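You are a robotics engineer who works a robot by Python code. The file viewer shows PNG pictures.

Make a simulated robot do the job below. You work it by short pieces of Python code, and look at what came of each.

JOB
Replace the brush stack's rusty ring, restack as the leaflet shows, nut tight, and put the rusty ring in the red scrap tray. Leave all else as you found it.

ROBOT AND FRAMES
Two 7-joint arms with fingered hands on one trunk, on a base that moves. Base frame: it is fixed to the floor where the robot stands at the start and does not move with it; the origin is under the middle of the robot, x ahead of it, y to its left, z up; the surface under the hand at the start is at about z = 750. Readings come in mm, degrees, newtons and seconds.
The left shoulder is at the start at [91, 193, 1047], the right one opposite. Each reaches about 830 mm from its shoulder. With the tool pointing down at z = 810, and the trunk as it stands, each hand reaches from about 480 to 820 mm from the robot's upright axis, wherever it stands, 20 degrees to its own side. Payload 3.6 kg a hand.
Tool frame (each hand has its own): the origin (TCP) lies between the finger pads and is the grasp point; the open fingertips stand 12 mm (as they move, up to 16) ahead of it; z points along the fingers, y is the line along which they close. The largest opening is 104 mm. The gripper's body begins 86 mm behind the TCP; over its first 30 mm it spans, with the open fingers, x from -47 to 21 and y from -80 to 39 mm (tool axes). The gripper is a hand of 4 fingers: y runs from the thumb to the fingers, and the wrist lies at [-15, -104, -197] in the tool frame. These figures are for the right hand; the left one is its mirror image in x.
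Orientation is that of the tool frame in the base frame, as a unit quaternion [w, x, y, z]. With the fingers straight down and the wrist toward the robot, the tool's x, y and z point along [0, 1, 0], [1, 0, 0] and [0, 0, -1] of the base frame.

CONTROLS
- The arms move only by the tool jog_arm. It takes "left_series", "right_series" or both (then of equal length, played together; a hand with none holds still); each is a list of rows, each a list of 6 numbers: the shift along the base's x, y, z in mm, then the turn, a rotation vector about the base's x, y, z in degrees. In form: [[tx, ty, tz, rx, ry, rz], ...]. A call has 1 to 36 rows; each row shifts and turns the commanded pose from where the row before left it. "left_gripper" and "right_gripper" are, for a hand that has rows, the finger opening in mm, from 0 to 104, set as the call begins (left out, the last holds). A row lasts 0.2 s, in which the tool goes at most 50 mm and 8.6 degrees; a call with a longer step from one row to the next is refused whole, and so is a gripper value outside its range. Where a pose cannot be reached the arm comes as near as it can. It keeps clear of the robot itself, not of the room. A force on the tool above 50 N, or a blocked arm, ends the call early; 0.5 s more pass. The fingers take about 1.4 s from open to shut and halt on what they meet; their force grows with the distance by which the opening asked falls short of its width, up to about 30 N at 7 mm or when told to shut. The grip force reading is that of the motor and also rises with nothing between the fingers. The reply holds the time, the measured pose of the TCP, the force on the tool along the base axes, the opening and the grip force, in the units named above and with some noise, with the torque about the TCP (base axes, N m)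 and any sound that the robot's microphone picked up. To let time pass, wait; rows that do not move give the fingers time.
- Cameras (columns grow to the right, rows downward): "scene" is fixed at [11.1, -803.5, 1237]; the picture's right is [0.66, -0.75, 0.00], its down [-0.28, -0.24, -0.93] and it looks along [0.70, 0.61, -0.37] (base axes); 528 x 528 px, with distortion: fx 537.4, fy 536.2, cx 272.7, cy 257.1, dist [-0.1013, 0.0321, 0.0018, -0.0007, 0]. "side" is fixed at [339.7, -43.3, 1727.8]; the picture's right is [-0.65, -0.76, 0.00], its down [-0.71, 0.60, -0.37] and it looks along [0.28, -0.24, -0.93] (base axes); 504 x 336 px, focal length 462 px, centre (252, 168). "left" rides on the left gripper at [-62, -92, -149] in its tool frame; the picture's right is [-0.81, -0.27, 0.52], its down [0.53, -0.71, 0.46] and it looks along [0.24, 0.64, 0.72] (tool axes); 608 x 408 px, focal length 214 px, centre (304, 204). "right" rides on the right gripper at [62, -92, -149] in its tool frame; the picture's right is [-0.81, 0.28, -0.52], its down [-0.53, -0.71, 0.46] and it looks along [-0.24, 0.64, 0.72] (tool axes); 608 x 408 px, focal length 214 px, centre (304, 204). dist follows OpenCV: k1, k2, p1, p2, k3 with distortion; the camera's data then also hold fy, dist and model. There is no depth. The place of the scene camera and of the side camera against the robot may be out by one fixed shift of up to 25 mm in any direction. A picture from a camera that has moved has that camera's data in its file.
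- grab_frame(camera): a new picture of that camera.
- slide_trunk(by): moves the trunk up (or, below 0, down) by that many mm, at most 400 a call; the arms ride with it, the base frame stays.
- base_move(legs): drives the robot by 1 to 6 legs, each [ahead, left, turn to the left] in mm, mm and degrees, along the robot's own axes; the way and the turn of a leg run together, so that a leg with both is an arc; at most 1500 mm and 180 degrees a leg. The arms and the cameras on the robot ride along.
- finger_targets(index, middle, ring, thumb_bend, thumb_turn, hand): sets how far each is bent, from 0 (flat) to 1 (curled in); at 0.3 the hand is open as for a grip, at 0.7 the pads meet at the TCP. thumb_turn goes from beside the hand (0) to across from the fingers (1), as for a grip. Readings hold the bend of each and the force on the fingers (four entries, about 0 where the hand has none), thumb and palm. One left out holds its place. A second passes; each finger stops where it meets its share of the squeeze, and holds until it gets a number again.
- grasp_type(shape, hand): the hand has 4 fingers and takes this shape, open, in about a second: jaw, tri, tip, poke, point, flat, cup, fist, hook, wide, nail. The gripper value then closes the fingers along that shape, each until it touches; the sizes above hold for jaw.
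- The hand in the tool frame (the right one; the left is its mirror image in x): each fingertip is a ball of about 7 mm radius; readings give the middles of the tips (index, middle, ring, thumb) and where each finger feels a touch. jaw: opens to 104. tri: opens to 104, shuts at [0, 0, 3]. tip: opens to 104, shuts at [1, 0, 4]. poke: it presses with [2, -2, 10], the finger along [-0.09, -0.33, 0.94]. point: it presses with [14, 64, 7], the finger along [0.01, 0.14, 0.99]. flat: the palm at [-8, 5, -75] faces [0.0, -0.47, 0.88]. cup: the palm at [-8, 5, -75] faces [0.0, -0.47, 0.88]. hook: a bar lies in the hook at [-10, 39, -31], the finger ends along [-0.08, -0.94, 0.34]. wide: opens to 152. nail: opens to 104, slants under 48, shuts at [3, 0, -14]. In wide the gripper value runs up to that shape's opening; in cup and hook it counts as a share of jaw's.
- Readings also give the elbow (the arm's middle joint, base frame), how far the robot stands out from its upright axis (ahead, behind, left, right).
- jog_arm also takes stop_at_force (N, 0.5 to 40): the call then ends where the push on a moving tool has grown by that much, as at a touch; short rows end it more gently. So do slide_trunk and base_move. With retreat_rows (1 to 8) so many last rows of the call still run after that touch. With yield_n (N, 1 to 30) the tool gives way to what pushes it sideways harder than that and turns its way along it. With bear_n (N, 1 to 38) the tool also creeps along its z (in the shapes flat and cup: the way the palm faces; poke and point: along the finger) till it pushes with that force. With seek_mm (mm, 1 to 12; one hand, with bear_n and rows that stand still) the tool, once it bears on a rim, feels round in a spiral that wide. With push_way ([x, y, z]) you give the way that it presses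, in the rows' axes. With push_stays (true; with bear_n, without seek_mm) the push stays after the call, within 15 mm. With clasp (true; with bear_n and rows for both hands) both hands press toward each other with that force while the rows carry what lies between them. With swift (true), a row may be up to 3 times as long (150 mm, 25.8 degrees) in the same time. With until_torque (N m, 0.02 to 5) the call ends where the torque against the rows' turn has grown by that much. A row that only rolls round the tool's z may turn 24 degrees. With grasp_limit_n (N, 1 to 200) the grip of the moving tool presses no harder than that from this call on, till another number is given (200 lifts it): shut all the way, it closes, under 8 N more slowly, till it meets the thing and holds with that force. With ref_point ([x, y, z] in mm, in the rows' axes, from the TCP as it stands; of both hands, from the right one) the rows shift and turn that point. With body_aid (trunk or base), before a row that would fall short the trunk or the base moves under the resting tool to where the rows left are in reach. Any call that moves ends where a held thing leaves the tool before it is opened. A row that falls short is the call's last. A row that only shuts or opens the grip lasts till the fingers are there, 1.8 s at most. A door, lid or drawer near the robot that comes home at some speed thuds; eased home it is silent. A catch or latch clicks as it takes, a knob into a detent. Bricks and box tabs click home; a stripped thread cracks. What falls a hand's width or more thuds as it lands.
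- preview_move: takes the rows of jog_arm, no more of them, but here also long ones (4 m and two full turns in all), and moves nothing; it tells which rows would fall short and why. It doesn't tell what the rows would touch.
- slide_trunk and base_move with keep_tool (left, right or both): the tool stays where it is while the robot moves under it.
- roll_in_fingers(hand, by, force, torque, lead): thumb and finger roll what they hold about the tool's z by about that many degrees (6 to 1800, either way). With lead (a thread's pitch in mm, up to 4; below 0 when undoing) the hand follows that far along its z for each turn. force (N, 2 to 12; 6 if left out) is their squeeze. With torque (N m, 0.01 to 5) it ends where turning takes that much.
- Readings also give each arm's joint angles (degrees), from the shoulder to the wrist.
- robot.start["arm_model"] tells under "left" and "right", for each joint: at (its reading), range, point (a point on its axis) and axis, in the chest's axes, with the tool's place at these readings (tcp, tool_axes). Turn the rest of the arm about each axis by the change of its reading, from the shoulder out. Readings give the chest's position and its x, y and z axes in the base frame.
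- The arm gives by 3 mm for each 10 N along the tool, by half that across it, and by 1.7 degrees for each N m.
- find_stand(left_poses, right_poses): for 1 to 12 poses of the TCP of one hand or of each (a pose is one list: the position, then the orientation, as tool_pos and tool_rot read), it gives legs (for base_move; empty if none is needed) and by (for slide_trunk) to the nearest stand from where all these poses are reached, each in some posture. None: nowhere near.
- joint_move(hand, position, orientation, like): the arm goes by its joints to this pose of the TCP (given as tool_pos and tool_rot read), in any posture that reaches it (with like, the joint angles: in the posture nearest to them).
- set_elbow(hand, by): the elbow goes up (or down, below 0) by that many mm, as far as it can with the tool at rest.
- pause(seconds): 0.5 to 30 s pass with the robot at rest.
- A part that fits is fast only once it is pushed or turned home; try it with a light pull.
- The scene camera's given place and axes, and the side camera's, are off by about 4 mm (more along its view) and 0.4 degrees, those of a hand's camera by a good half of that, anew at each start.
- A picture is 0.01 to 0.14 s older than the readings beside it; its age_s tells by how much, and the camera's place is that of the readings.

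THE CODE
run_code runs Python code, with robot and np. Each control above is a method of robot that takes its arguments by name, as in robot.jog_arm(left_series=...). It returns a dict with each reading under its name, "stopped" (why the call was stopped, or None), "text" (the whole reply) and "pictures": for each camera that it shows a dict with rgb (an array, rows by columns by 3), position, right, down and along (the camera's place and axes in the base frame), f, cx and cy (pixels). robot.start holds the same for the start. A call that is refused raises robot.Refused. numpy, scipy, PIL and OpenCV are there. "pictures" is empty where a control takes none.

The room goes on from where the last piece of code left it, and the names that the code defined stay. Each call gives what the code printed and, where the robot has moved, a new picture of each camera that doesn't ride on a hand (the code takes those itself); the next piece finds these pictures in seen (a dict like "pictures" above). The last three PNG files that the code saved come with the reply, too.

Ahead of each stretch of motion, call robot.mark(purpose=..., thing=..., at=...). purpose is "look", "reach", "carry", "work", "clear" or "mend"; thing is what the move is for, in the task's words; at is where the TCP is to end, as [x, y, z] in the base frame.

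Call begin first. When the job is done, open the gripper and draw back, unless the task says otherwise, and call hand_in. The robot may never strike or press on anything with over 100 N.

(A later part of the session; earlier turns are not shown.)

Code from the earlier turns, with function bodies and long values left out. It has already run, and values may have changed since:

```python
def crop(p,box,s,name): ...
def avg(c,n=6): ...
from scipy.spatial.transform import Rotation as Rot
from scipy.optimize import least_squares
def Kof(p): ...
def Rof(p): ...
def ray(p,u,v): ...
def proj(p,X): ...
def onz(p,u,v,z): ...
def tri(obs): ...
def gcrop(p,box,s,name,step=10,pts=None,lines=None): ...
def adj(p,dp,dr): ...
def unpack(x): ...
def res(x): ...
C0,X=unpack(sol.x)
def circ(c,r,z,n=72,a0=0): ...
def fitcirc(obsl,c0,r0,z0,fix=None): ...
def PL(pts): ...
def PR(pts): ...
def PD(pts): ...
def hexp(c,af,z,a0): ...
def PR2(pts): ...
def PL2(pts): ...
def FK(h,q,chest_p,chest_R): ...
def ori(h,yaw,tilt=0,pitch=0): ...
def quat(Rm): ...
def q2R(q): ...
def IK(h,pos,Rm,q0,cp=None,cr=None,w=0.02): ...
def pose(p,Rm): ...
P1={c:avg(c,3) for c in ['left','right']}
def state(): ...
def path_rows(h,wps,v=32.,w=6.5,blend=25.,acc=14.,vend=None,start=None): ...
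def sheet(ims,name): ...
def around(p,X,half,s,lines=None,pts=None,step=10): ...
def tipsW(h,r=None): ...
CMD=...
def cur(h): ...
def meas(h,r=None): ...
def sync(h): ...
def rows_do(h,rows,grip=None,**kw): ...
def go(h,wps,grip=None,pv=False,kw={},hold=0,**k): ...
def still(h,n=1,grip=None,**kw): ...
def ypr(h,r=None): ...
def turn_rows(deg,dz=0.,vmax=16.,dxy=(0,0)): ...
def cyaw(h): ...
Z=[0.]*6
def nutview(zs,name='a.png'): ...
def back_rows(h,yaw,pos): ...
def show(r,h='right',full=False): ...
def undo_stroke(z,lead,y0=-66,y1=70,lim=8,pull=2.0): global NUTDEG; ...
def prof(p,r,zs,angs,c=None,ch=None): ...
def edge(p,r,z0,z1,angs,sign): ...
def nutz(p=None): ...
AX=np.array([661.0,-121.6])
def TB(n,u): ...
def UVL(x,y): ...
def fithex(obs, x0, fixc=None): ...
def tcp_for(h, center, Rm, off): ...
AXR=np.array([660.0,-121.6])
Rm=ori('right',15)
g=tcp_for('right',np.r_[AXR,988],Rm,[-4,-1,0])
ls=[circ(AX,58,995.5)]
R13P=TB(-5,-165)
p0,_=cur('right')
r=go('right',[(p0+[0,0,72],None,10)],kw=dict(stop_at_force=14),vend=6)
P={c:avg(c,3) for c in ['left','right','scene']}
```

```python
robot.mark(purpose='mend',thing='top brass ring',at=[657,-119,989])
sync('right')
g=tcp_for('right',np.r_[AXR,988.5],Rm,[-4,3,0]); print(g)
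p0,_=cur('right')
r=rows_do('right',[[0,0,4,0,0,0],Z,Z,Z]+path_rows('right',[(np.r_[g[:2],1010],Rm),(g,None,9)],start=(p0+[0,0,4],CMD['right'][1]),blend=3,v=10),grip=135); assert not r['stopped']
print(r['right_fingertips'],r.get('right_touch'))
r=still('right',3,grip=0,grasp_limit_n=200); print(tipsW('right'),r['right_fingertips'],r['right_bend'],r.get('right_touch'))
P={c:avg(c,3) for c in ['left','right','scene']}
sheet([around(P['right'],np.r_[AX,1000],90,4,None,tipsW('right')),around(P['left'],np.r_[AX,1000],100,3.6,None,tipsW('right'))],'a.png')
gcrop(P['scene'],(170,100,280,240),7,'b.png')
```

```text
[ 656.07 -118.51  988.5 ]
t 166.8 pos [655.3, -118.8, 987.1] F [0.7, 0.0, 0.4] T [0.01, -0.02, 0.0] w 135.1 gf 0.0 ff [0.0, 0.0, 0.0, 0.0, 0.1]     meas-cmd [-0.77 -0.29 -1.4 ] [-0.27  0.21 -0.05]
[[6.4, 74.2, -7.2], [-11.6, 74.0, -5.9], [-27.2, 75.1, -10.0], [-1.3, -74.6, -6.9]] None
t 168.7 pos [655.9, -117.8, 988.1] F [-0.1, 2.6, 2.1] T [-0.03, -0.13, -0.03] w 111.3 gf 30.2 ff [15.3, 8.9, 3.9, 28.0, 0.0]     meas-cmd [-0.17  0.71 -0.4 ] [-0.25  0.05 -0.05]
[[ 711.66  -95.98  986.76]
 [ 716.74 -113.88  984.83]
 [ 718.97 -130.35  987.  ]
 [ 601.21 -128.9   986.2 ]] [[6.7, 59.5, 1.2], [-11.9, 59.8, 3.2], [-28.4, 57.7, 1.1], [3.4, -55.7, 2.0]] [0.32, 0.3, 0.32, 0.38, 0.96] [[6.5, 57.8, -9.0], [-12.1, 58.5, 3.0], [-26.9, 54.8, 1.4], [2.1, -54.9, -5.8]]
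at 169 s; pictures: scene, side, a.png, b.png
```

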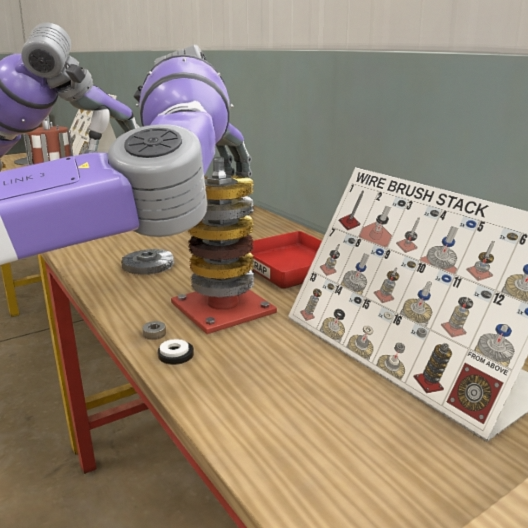

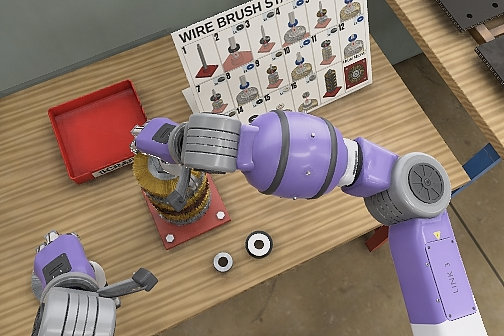

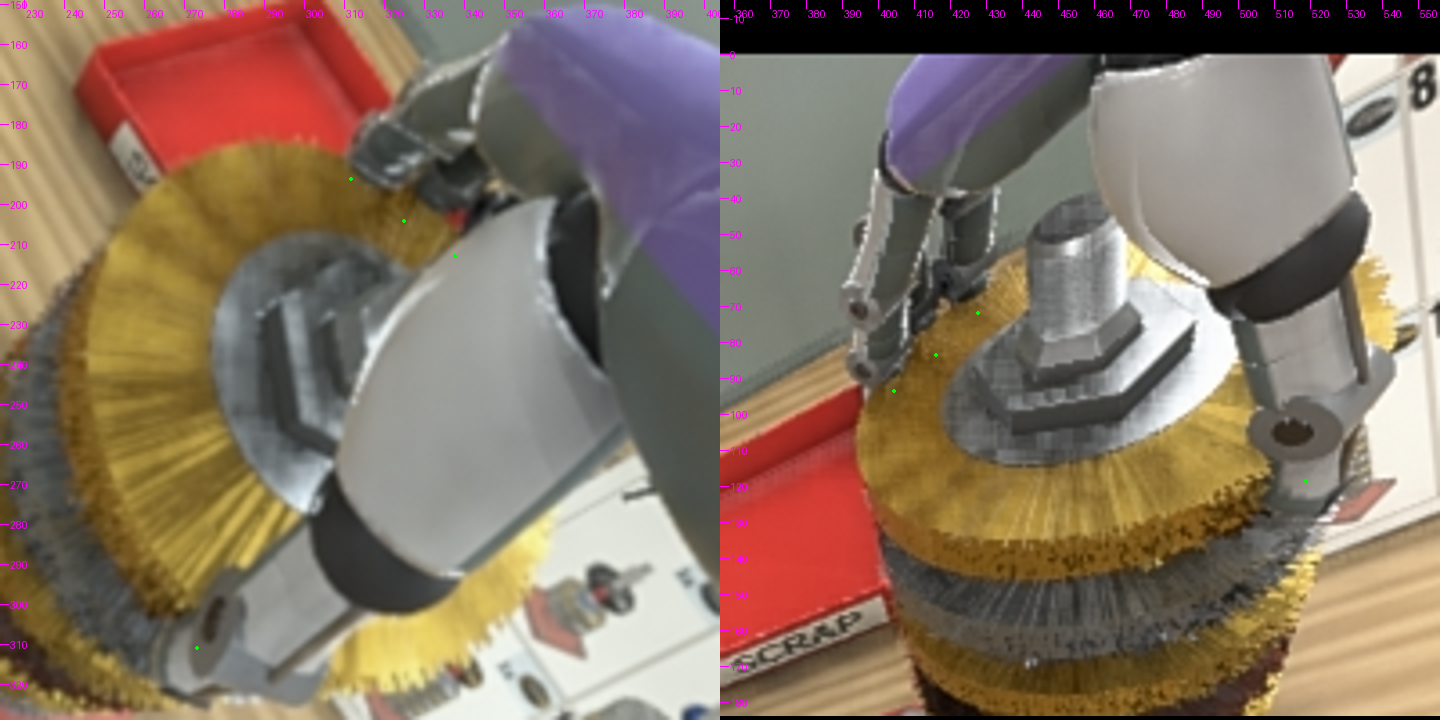

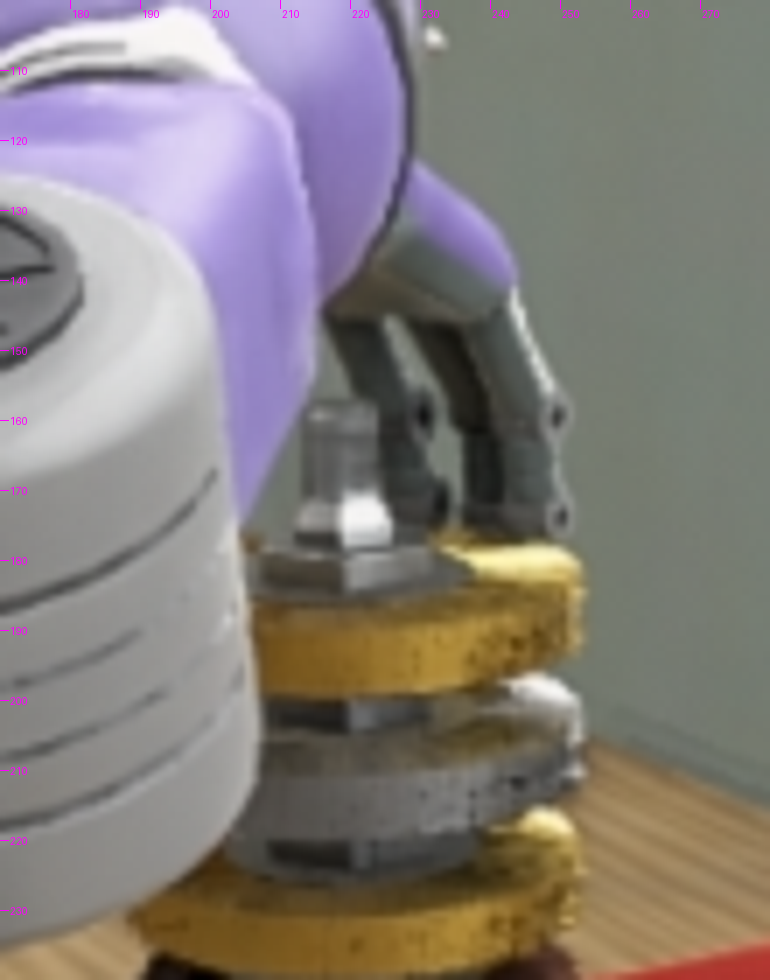

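```python
G13=(cur('right'),meas('right'),r['right_fingertips'])
robot.mark(purpose='carry',thing='top brass ring',at=[*R13P,759])
p0,_=cur('right')
r=go('right',[(p0+[0,0,74],None,10)],kw=dict(stop_at_force=16),vend=6); 
print(r['right_fingertips'],r.get('right_touch'))
P={c:avg(c,3) for c in ['left','right','scene']}
sheet([around(P['right'],np.r_[AX,1060],90,4,None,tipsW('right')),around(P['left'],np.r_[AX,1000],100,3.6,None,tipsW('right'))],'a.png')
gcrop(P['scene'],(170,100,280,240),7,'b.png')
```

```text
t 172.1 pos [654.5, -118.5, 1058.4] F [-0.3, -0.3, -4.1] T [0.01, -0.02, 0.01] w 103.1 gf 29.8 ff [21.9, 10.9, 3.0, 32.6, 0.1]     meas-cmd [-1.57  0.01 -4.1 ] [ 0.19  0.43 -0.14]
[[7.9, 59.0, 2.5], [-13.8, 58.4, 4.4], [-28.1, 56.1, 0.6], [1.7, -59.5, 2.1]] [[8.1, 56.1, -2.7], [-12.5, 57.2, 3.9], [-26.7, 54.2, 1.3], [1.7, -55.6, -5.3]]
at 172 s; pictures: scene, side, a.png, b.png
```

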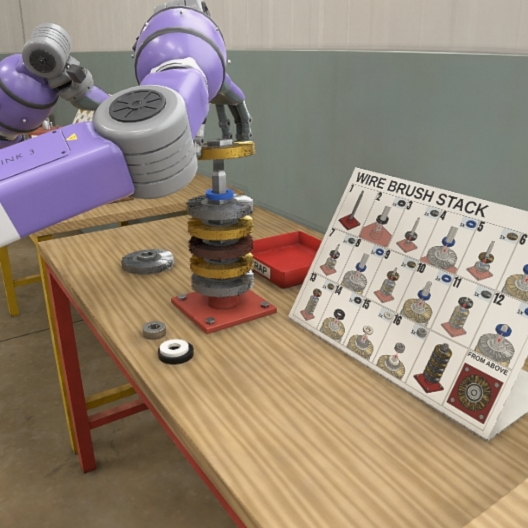

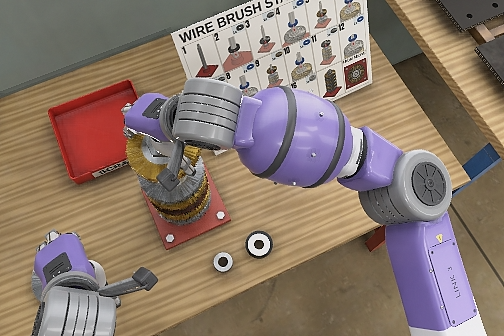

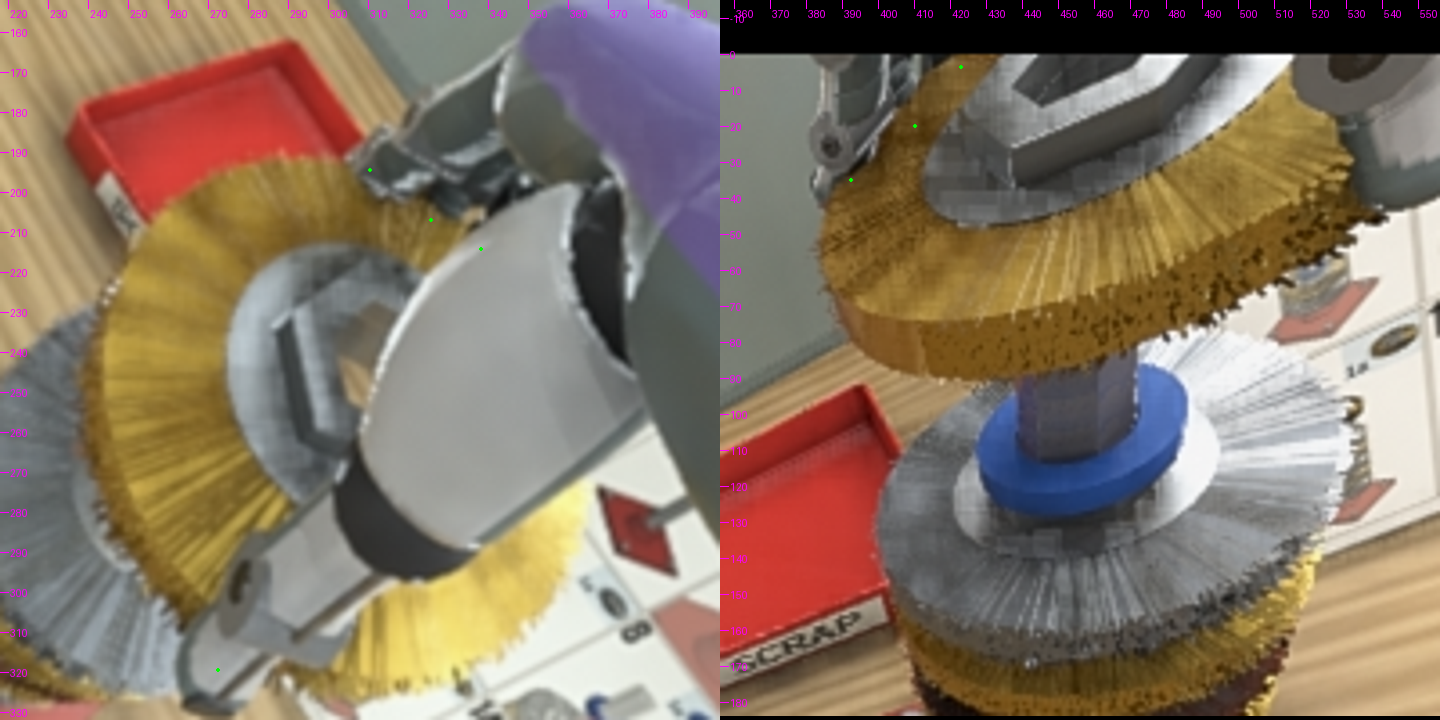

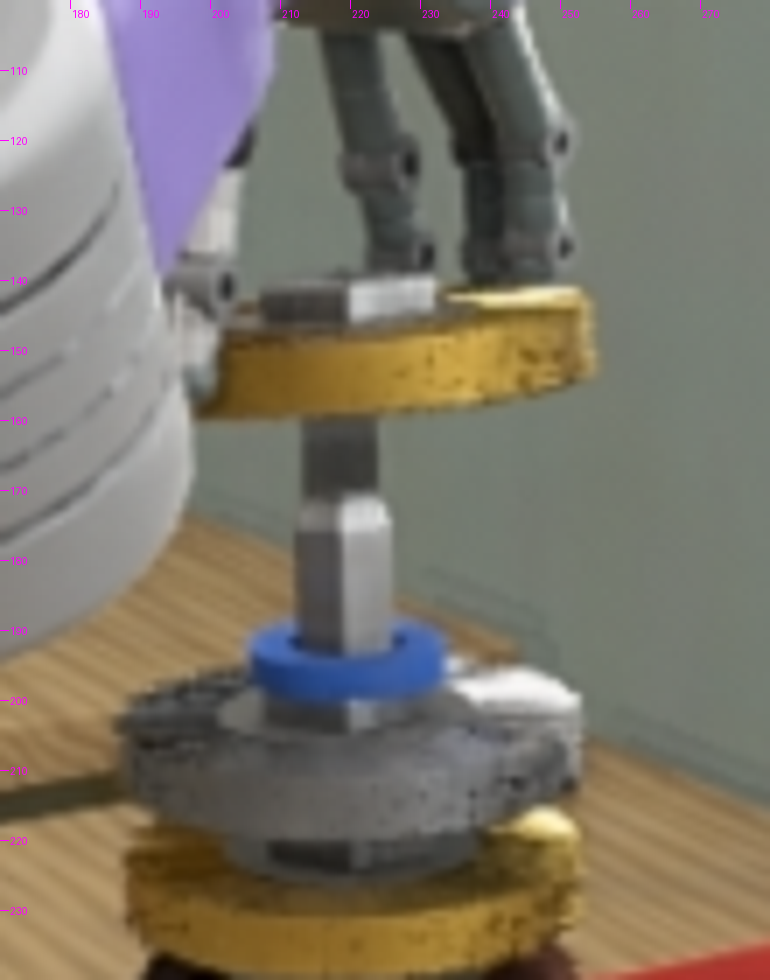

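```python
R13P=TB(-25,-175)
g13=tcp_for('right',np.r_[R13P,778],Rm,[-4,1,0])
p0,_=cur('right')
r=go('right',[(p0+[0,0,14],None),(np.r_[p0[:2]+[-15,-50],1076],None),(np.r_[g13[:2],1050],None),(g13,None)],pv=True,blend=18,acc=10); assert not r['stopped']
r=rows_do('right',[[0,0,-3,0,0,0]]*2+[[0,0,-1.5,0,0,0]]*9,stop_at_force=4); print(r['stopped'],tipsW('right'),r.get('right_touch'))
PS3={c:avg(c,6) for c in ['scene','side','left','right']}
sheet([around(PS3['left'],np.r_[AX,990],70,6),around(PS3['side'],np.r_[AX,990],30,12)],'a.png')
sheet([around(PS3['right'],np.r_[R13P,770],90,4,[circ(R13P,58,770)]),around(PS3['scene'],np.r_[AX,1000],36,10)],'b.png')
```

```text
17 rows; every row is in reach
t 176.0 pos [590.3, -282.1, 776.1] F [-1.0, -0.7, -4.6] T [0.03, 0.0, 0.01] w 103.9 gf 29.7 ff [18.4, 12.5, 4.4, 31.7, 0.0]     meas-cmd [ 0.32 -1.36 -1.9 ] [ 0.01  0.57 -0.21]
t 178.0 pos [588.8, -281.8, 766.9] F [0.4, 0.5, -1.5] T [0.19, -0.06, 0.02] w 103.8 gf 29.5 ff [18.6, 13.3, 4.5, 31.5, 0.0] ["stopped in row 8 (right hand): the force on the tool changed by as much as was asked; the commanded pose now lies on the row's line, as far along as the tool got"]    meas-cmd [0. 0. 0.] [0. 0. 0.]
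stopped in row 8 (right hand): the force on the tool changed by as much as was asked; the commanded pose now lies on the row's line, as far along as the tool got [[ 644.72 -261.77  764.14]
 [ 649.9  -279.01  762.15]
 [ 650.98 -293.95  764.69]
 [ 532.02 -293.24  765.29]] [[6.2, 56.4, -2.7], [-13.1, 58.4, 3.5], [-27.9, 55.1, 1.1], [3.4, -55.3, -3.3]]
at 178 s; pictures: scene, side, a.png, b.png
```

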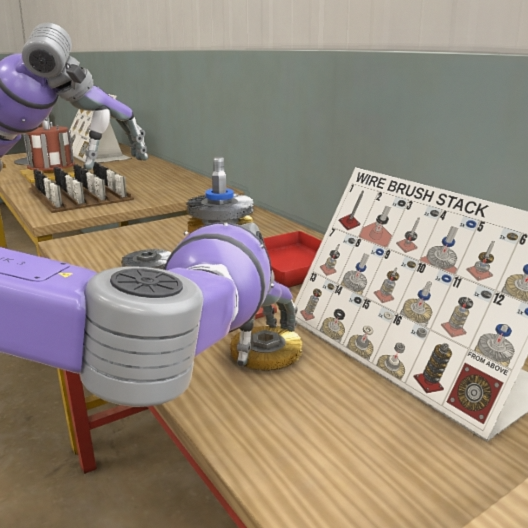

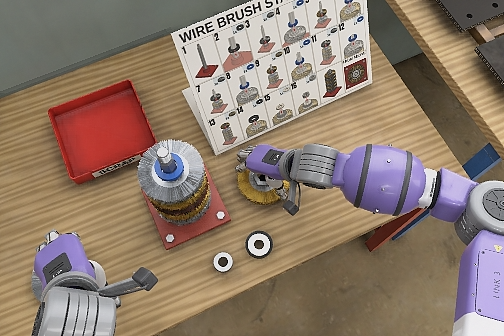

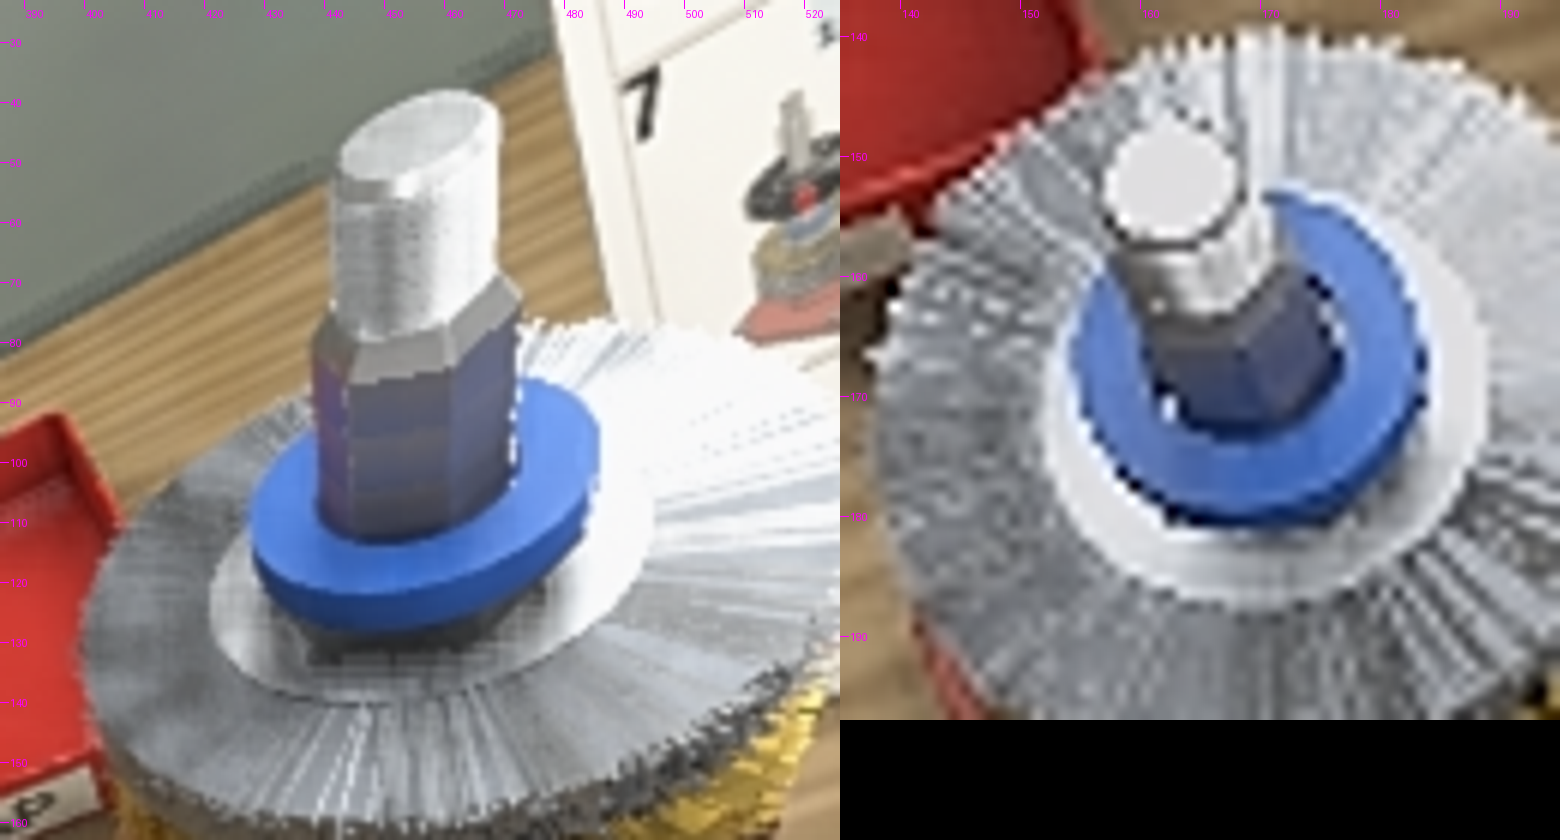

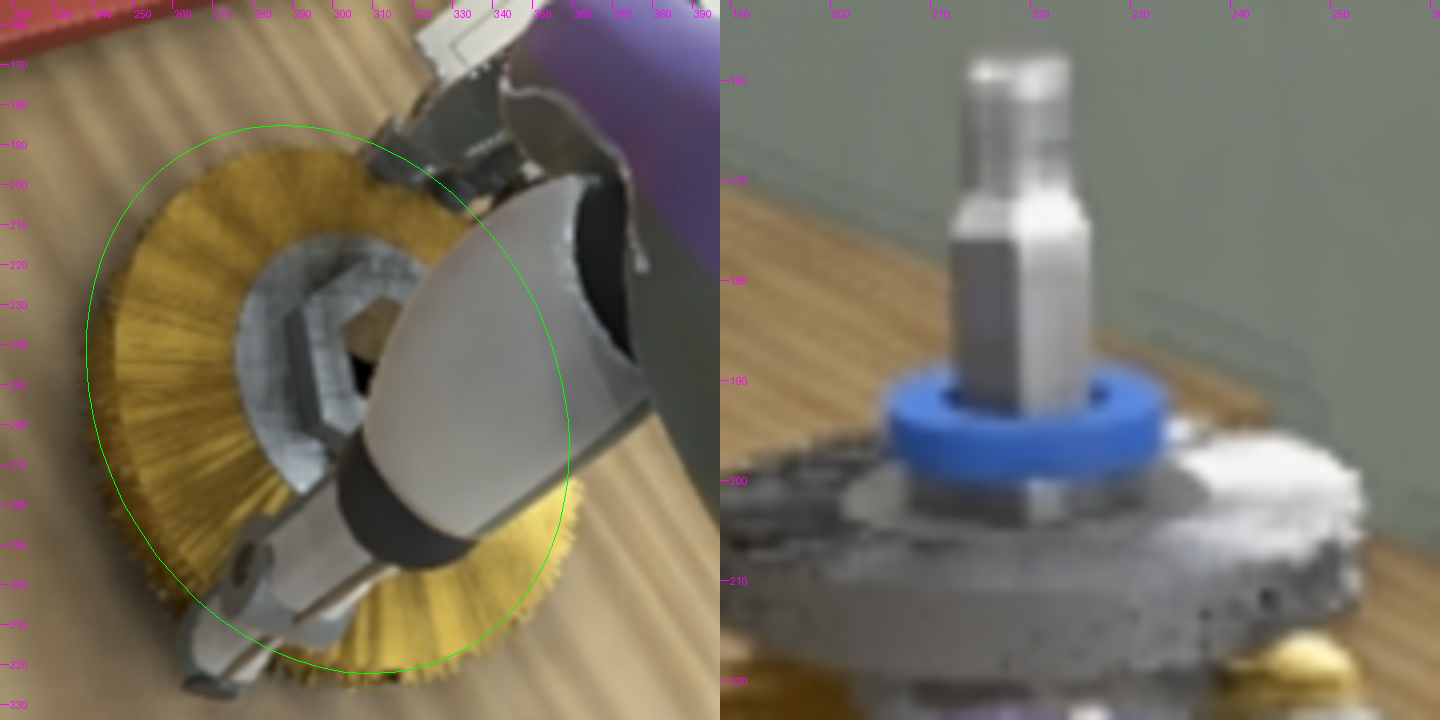

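```python
def fitring3d(obs,x0,prior=None):
    # obs: list of (p,u,v,radius,height above rim top); x=[cx,cy,cz,rx,ry]
    def f(x):
        n=Rot.from_rotvec(np.radians([x[3],x[4],0])).as_matrix()[:,2]; r=[]
        for p,u,v,rad,hh in obs:
            c=x[:3]+hh*n; d=ray(p,u,v); o=p['position']; X=o+d*((c-o)@n)/(d@n); r.append(np.linalg.norm(X-c)-rad)
        if prior: r+=[x[3]/prior,x[4]/prior]
        return r
    s=least_squares(f,x0,loss='soft_l1'); return np.round(s.x,1),np.round(s.fun,1)
im=gcrop(PS3['right'],(230,180,375,335),7,'a.png')
sc=dict(C0['scene']); sc['rgb']=PS3['scene']['rgb']
gcrop(sc,(220,310,315,380),10,'b.png',lines=[proj(sc,circ(R13P,57,z)) for z in (754,770)])
```

```text
at 178 s; pictures: a.png, b.png
```

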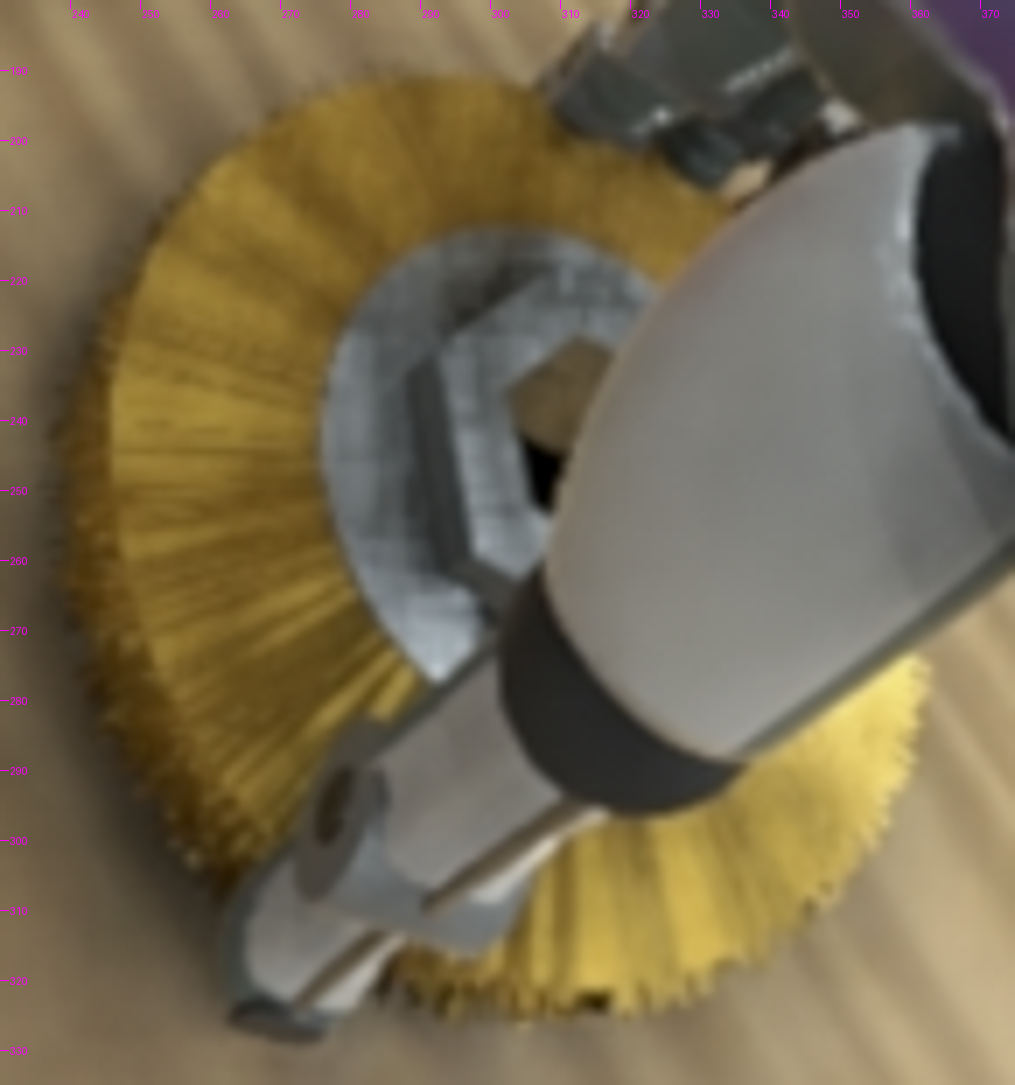

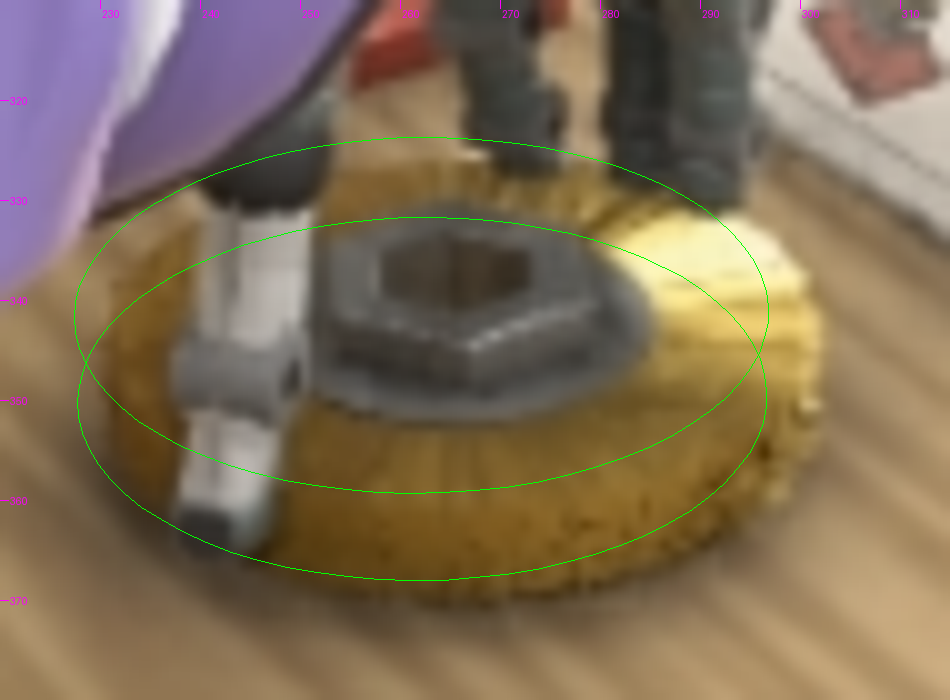

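```python
pR=PS3['right']
def OB(p,box,s,pts,rad,hh=0): return [(p,box[0]+x/s,box[1]+y/s,rad,hh) for x,y in pts]
o=OB(pR,(230,180),7,[(530,90),(430,76),(330,95),(230,155),(160,235),(118,335),(108,440),(120,550),(152,670),(200,790),(245,860),(450,985),(580,1008),(700,990),(810,920),(885,820),(925,700)],58)+OB(pR,(230,180),7,[(650,285),(590,245),(510,227),(420,243),(355,300),(325,390),(322,480),(345,570),(385,640),(425,680)],33.3)
o2=OB(sc,(220,310),10,[(115,310),(330,175),(430,160),(760,235),(810,300)],58)+OB(sc,(220,310),10,[(350,408),(450,423),(560,408),(635,365),(652,315),(600,250),(470,215)],33.3)+OB(sc,(220,310),10,[(130,480),(300,578),(450,600),(600,590),(720,545),(790,485)],58,-16)
print(fitring3d(o,[*R13P,770,0,0])); print(fitring3d(o2,[*R13P,770,0,0])); print(fitring3d(o+o2,[*R13P,770,0,0]))
```

```text
(array([ 594.9, -289.9,  766.1,   -1.7,   -0.5]), array([-1. , -0.3, -0.3, -0.4, -0. ,  0. , -0.6, -0.9, -0.6,  0.9,  1.7,  0.4,  0.1,  0.1, -0.3, -0.2,  0.2, -0.1,  0.8,  0.9,  1.3,  1. , -0.1,
       -0.1,  0.1,  0.1, -0.3]))
(array([ 592.1, -293.2,  770. ,   -1.1,    1.1]), array([-0.7, -1.1, -0.4, -0.1, -0.4, -0.6, -0.9, -1.3, -1.9, -2.2,  0.2,  3.8, -0. , -0.1,  0.8,  2.2,  1.3,  0.3]))
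(array([ 594.7, -289.7,  767.3,   -1.6,    0.2]), array([-1.4, -0.8, -0.7, -0.7, -0.1,  0.1, -0.3, -0.6, -0.1,  1.4,  2.2,  0.6,  0.1, -0.1, -0.7, -0.7, -0.3, -0.6,  0.4,  0.5,  1. ,  1. ,  0.2,
        0.3,  0.6,  0.7,  0.3, -0.9, -0.7, -0.2,  0.3,  0.6, -1.9, -1.5, -0.9, -0.9, -1.2,  0.6,  4. , -0.8, -1.2,  0.3,  2.6,  2.4,  1.5]))
at 178 s; pictures: none, as the robot has not moved
```

```python
sheet([gcrop(P1['right'],(0,128,112,200),8,None),gcrop(sc,(115,243,180,280),9,None)],'a.png')
```

```text
at 178 s; pictures: a.png
```

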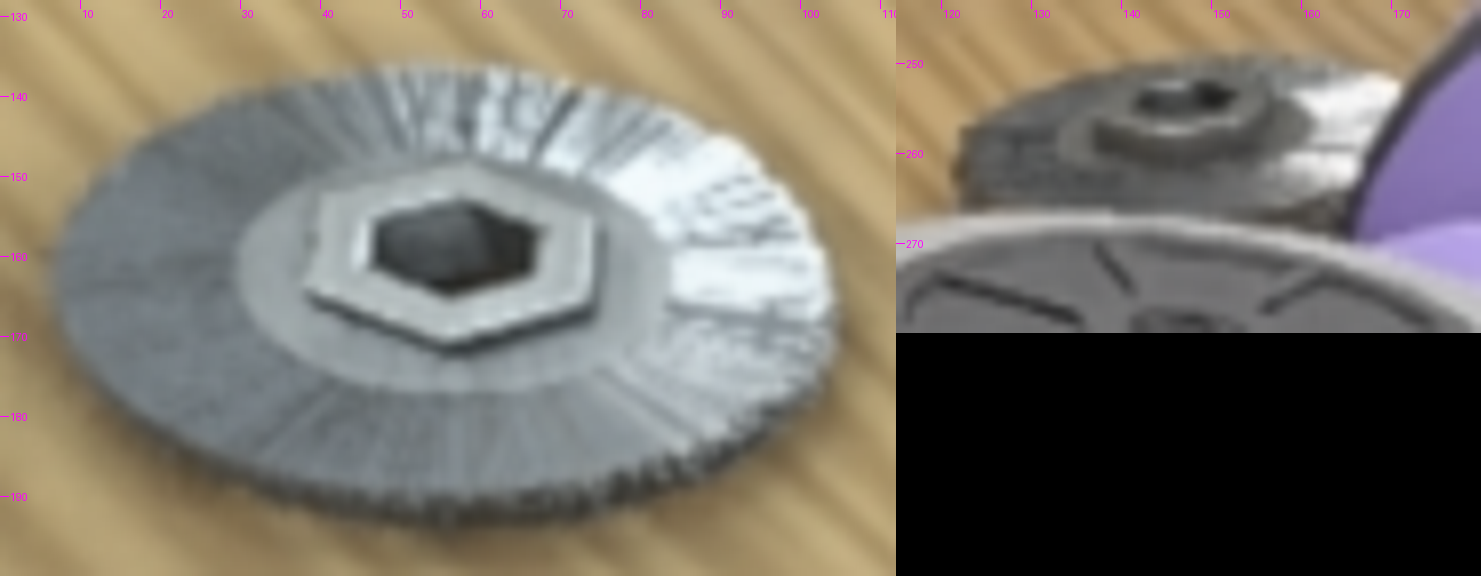

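```python
def O3(p,box,s,pts): return [(p,box[0]+x/s,box[1]+y/s) for x,y in pts]
pR1=P1['right']
rimtop=O3(pR1,(0,128),8,[(50,270),(90,190),(200,115),(330,75),(440,65),(580,80),(720,135),(810,220),(835,310),(790,395),(680,460),(450,495),(280,470),(130,400),(70,335)])+PR2([(82,200),(130,125),(280,92),(430,100),(580,140),(720,220),(805,320),(820,390),(740,445),(600,457),(400,420),(230,345),(110,255)])+PL2([(1012,190),(1070,110),(1130,70),(1220,63),(1300,100),(1350,190),(1350,290),(1310,390),(1240,460)])
disc=O3(pR1,(0,128),8,[(237,265),(270,200),(330,170),(600,185),(660,235),(668,290),(620,355),(460,392),(330,370),(260,320)])+PR2([(255,215),(290,172),(290,280),(400,345),(540,378),(630,365),(662,320),(630,255)])+PL2([(1078,215),(1115,165),(1175,152),(1235,180),(1263,250),(1235,335),(1160,385),(1100,375)])
print('rimtop',fitcirc(rimtop,[697,165],58,768)); print('disc',fitcirc(disc,[697,165],33,768))
hub=O3(pR1,(0,128),8,[(306,286),(452,343),(592,300),(595,205),(465,160),(322,192)])+PR2([(325,160),(478,163),(593,237),(586,306),(450,306),(320,230)])+PL2([(1155,172),(1208,197),(1207,297),(1145,341)])
print('hub',fithex(hub,[697,165,24,777,38]))
bore=O3(pR1,(0,128),8,[(370,266),(455,297),(535,272),(537,222),(460,197),(372,218)])+PR2([(378,196),(467,195),(537,238),(532,272),(445,269),(378,229)])+PL2([(1142,202),(1180,222),(1179,279),(1138,305),(1103,283),(1104,227)])
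print('bore',fithex(bore,[697,165,14,777,38]))
rimbot=O3(pR1,(0,128),8,[(200,465),(330,512),(470,528),(620,505),(740,450)])+PR2([(130,315),(260,415),(420,485),(600,517),(740,503),(810,455)])+PL2([(1375,260),(1345,370),(1280,455)])
print('rimbot',fitcirc(rimbot,[697,165],58,752))
```

```text
rimtop (array([696.74, 160.65,  57.56, 771.72]), array([ 0.7, -0.5, -1.4, -0.9, -0.3, -0. , -0.5, -0.4,  1.3,  2.3,  1.8,  0.5, -0. ,  0.1,  0.3,  0.8, -1.1, -1.6,  1.6,  4. ,  2. , -0. ,  2.1,
        1.1,  0.2, -0.4, -0.9,  0.7, -0.3, -0.9, -0.9, -3.2, -3. , -2.9, -2.3, -0.1,  2.1]))
disc (array([696.89, 165.15,  32.58, 768.47]), array([-0.5, -0.2, -0.8, -0.4,  0.3,  0.3,  1.4,  0.8,  0.7, -0.3, -0.4,  1.4, -1.1, -0.6,  0.7,  0.6,  0.1,  2.2, -1.3,  0.6, -1.6, -2. , -1.1,
       -0.6,  0.6,  1.3]))
hub (array([696.71, 163.55,  24.04, 777.99,  39.11]), np.float64(1.64))
bore (array([697.25, 164.89,  13.96, 777.2 ,  39.07]), np.float64(1.09))
rimbot (array([699.2 , 165.19,  58.6 , 752.53]), array([ 0.6,  0.9,  1.5,  0.4, -1. , -0. , -1.6, -0.3,  0.5,  0.7,  0.2, -1.2, -1.4,  0.5]))
at 178 s; pictures: none, as the robot has not moved
```

```python
R13REL=meas('right')
Rt=ori('right',0,30,1.4)
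PIN=np.array([4.,2.,2.])   # ring's middle in the tool frame for the thumb-index pinch
g11=tcp_for('right',np.r_[AXR,952],Rt,PIN); print(g11)
robot.mark(purpose='reach',thing='steel ring with its spacer',at=g11.tolist())
p0,_=cur('right')
r=rows_do('right',[Z,Z]+path_rows('right',[(p0+[0,0,45],None,16),(np.r_[p0[:2]+[5,15],1010],ori('right',5,20))],blend=20),grip=137); assert not r['stopped']
r=robot.finger_targets(hand='right',middle=0.05,ring=0.0); show(r); print(r['right_fingertips'],r['right_bend'])
r=go('right',[(np.r_[g11[:2]+[-15,-70],1068],Rt),(np.r_[g11[:2],1068],None),(np.r_[g11[:2],990],None,16)],blend=20,pv=True); assert not r['stopped']
print(r['right_fingertips'],r['right_bend']); print(tipsW('right'))
P={c:avg(c,3) for c in ['left','right','scene','side']}
sheet([around(P['right'],np.r_[AX,980],100,3.6,None,tipsW('right')),around(P['left'],np.r_[AX,990],100,3.6,None,tipsW('right'))],'a.png')
sheet([gcrop(P['scene'],(150,100,300,260),5,None),gcrop(P['side'],(110,100,260,240),5,None)],'b.png')
```

```text
[ 657.99 -126.06  951.78]
t 182.2 pos [593.2, -265.6, 1008.0] F [0.5, 0.5, 1.0] T [0.01, 0.0, -0.01] w 136.2 gf 0.1 ff [0.1, 0.1, 0.2, 0.0, 0.0]     meas-cmd [-0.6  1.2 -2. ] [-0.28  0.05  0.28]
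t 183.5 pos [593.2, -265.2, 1007.7] F [-1.3, 0.0, -1.1] T [-0.01, 0.0, 0.0] w 136.3 gf 0.1 ff [0.0, 0.0, 0.1, 0.0, 0.1]  [[6.1, 75.3, -8.3], [-11.1, 93.7, -9.8], [-31.8, 95.3, -22.9], [-0.2, -76.1, -7.8]] [0.2, 0.09, 0.01, 0.08, 1.0]
12 rows; every row is in reach
t 186.3 pos [659.6, -126.8, 990.4] F [0.5, -0.5, -1.2] T [0.0, 0.03, 0.03] w 135.6 gf 0.0 ff [0.0, 0.0, 0.0, 0.1, 0.1]     meas-cmd [ 1.61 -0.74  0.4 ] [-0.33 -0.13  0.26]
[[6.1, 75.3, -8.3], [-11.0, 100.1, -13.0], [-32.5, 99.0, -25.3], [-0.2, -76.1, -7.8]] [0.2, 0.05, 0.0, 0.12, 1.0]
[[ 735.1  -125.27  998.95]
 [ 759.88 -142.35  994.02]
 [ 758.89 -167.12  994.09]
 [ 583.69 -131.17  998.77]]
at 186 s; pictures: scene, side, a.png, b.png
```

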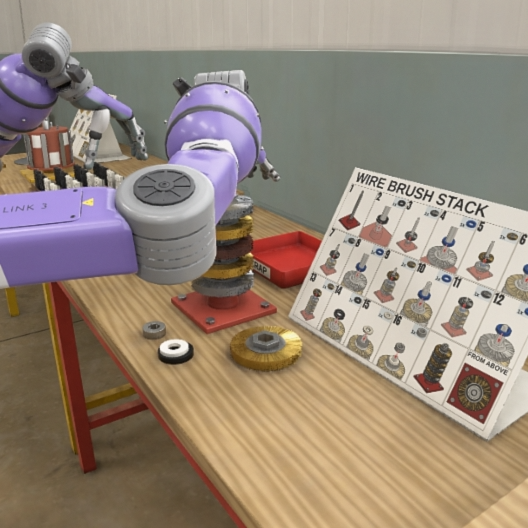

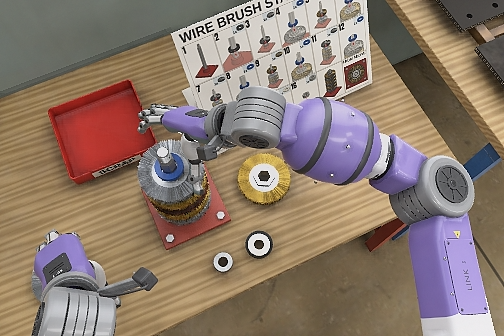

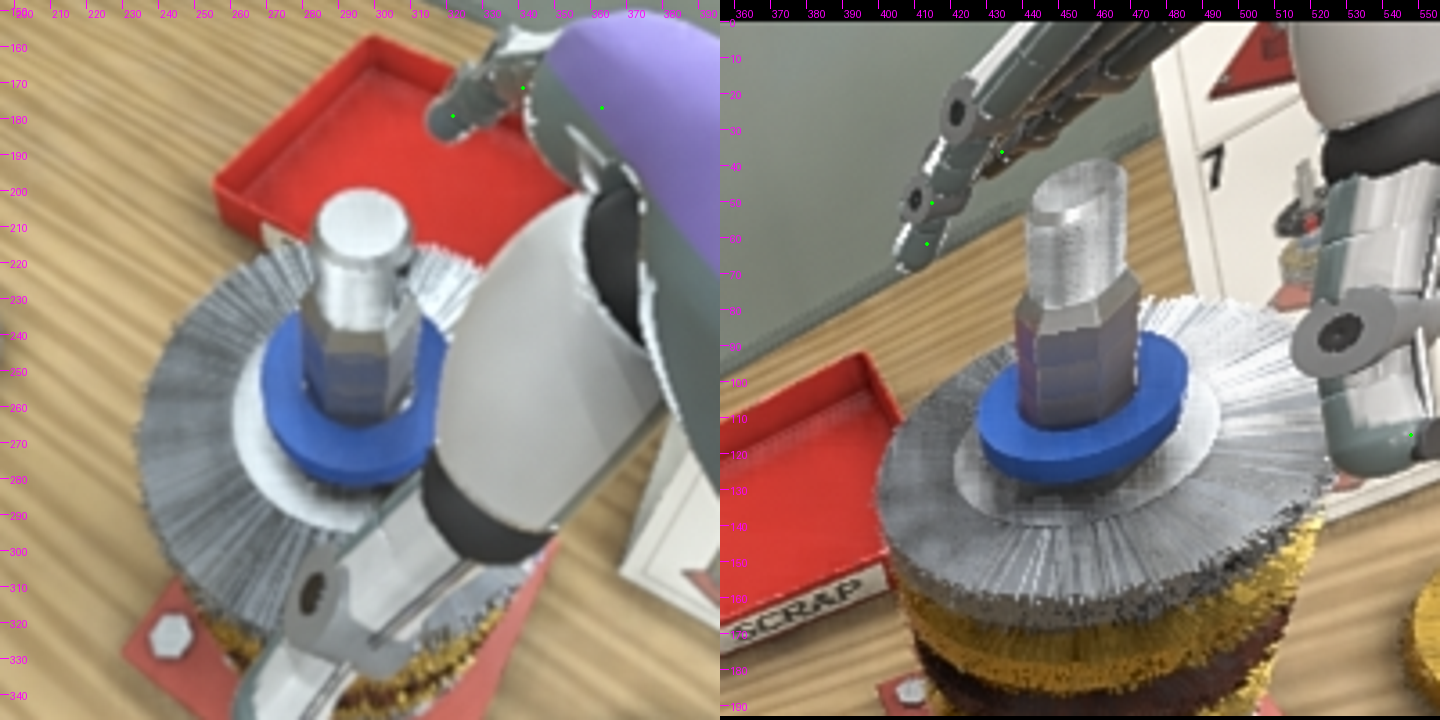

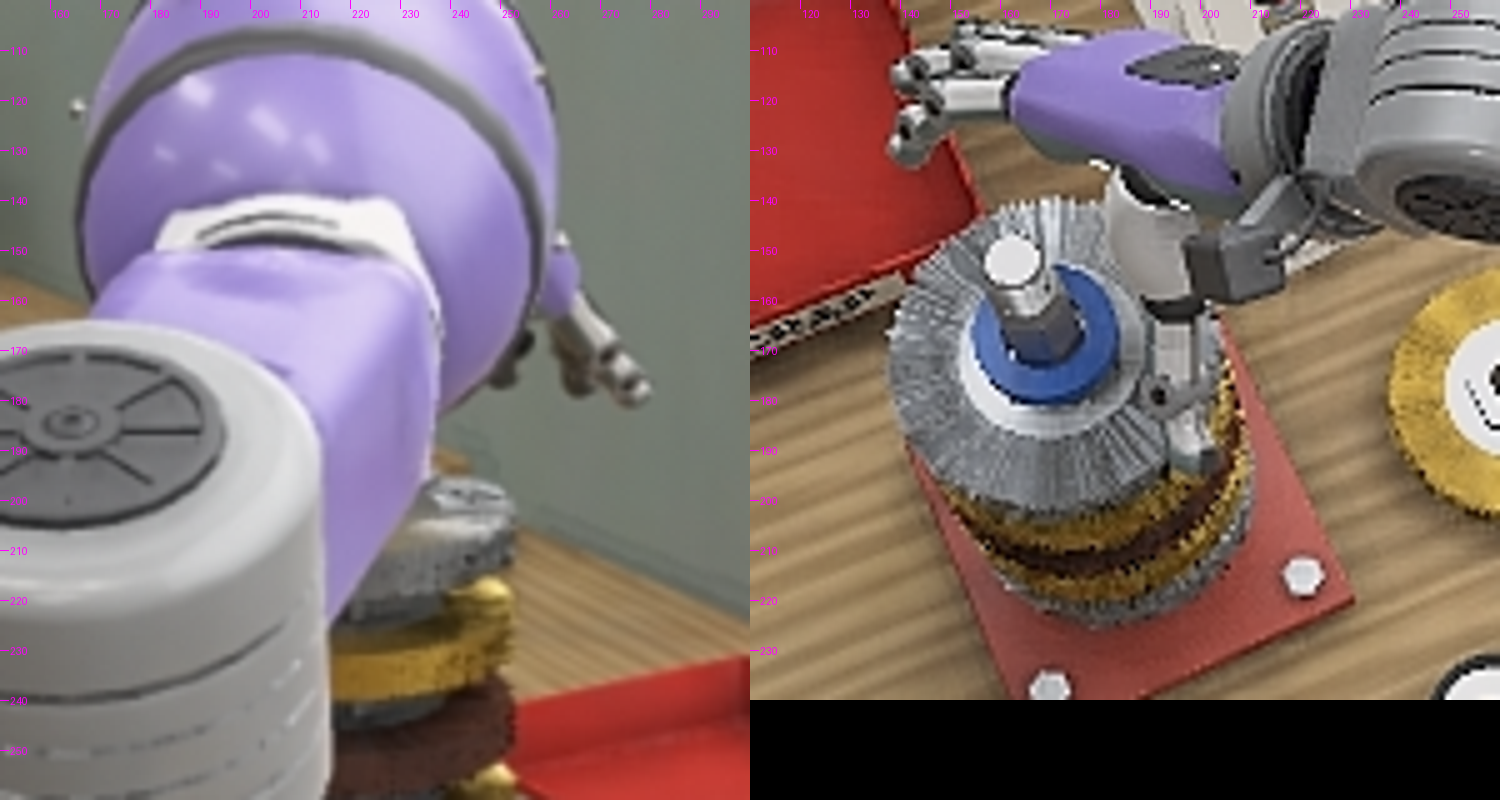

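```python
def shaft_lines(c=None,a0=45.15):
    c=AX if c is None else c
    return [circ(c,8.4,1038.6),circ(c,13.5,1007.8,6,a0)]
sheet([around(P['right'],np.r_[AX,1005],60,7,shaft_lines()+[circ(AX,25,979.5),circ(AX,33,959.8),circ(AX,57.5,959.8)]),around(P['left'],np.r_[AX,1005],50,7,shaft_lines()+[circ(AX,25,979.5)])],'a.png')
```

```text
at 186 s; pictures: a.png
```

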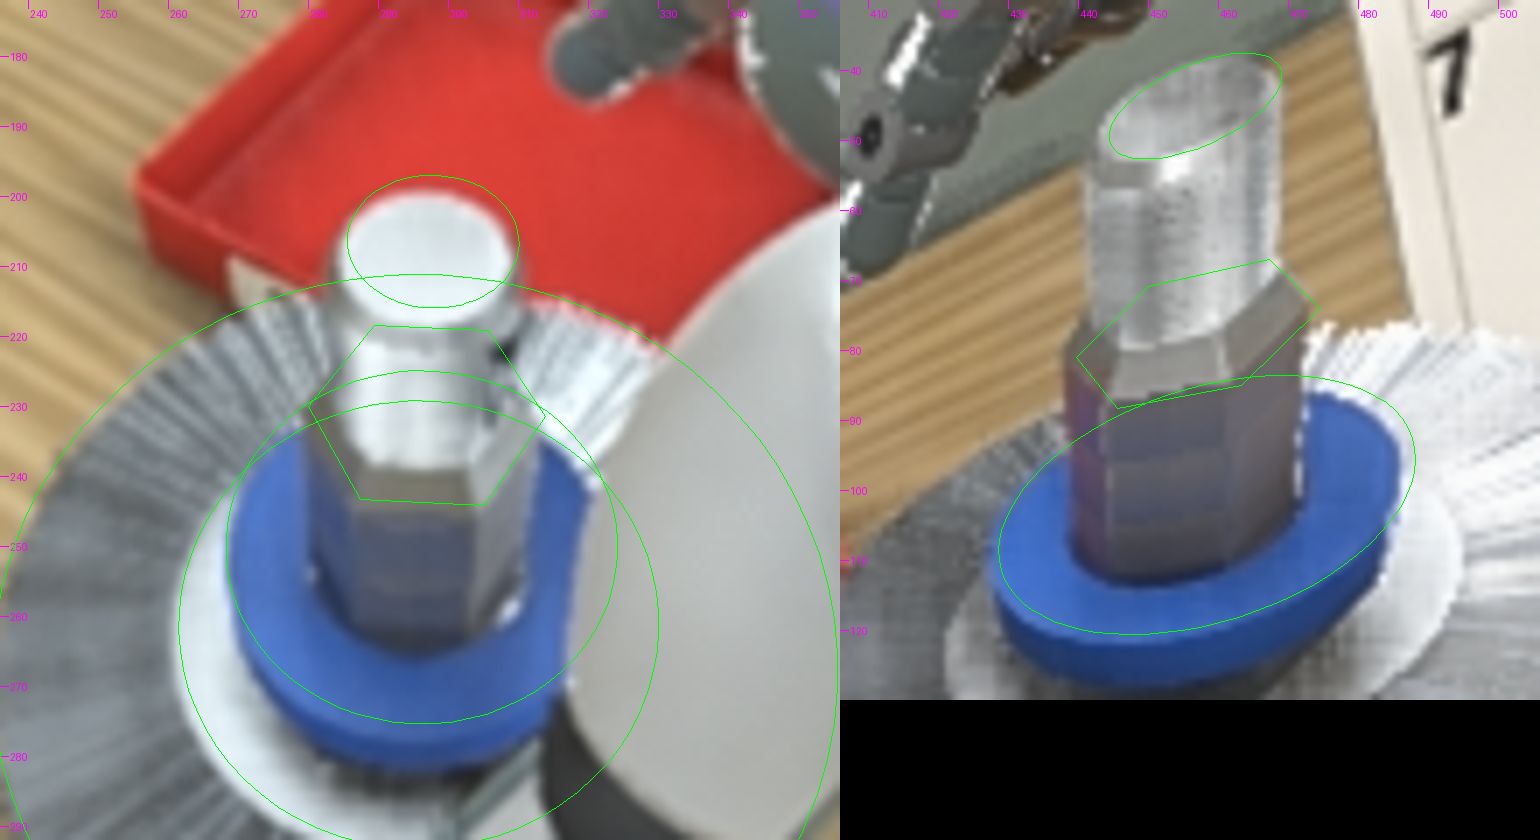

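```python
AXR=np.array([659.8,-121.2])
g11=tcp_for('right',np.r_[AXR,954],Rt,PIN)
r=go('right',[(g11-[1.0,-0.5,0],None,10)],kw=dict(stop_at_force=8)); assert not r['stopped']
print(tipsW('right')[[0,3]])
r=robot.finger_targets(hand='right',index=0.7,thumb_bend=0.7); show(r); print(r['right_fingertips'],r['right_bend'],r.get('right_touch')); print(tipsW('right')[[0,3]])
P={c:avg(c,3) for c in ['left','right','scene','side']}
sheet([around(P['right'],np.r_[AX,960],100,3.6,None,tipsW('right')),around(P['left'],np.r_[AX,990],100,3.6,None,tipsW('right'))],'a.png')
sheet([gcrop(P['scene'],(150,100,300,260),5,None),gcrop(P['side'],(110,100,260,240),5,None)],'b.png')
```

```text
t 188.1 pos [657.6, -124.5, 953.1] F [0.6, 0.7, -0.1] T [0.01, 0.0, 0.01] w 135.6 gf 0.0 ff [0.0, 0.1, 0.0, 0.0, 0.1]     meas-cmd [ 0.81  0.66 -0.68] [-0.57 -0.2   0.24]
[[ 733.09 -122.96  961.75]
 [ 581.67 -128.81  961.38]]
t 189.4 pos [655.4, -130.7, 963.3] F [-14.8, -17.7, 29.2] T [-0.18, 0.3, 0.23] w 95.7 gf 0.1 ff [0.1, 0.1, 0.0, 0.0, 0.1]  [[17.7, 53.4, 4.1], [-11.1, 99.0, -13.3], [-32.5, 99.0, -25.3], [-19.0, -52.8, -1.4]] [0.34, 0.05, 0.0, 0.0, 1.0] None
[[ 708.88 -113.32  967.71]
 [ 602.48 -147.88  955.89]]
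at 191 s; pictures: scene, side, a.png, b.png
```

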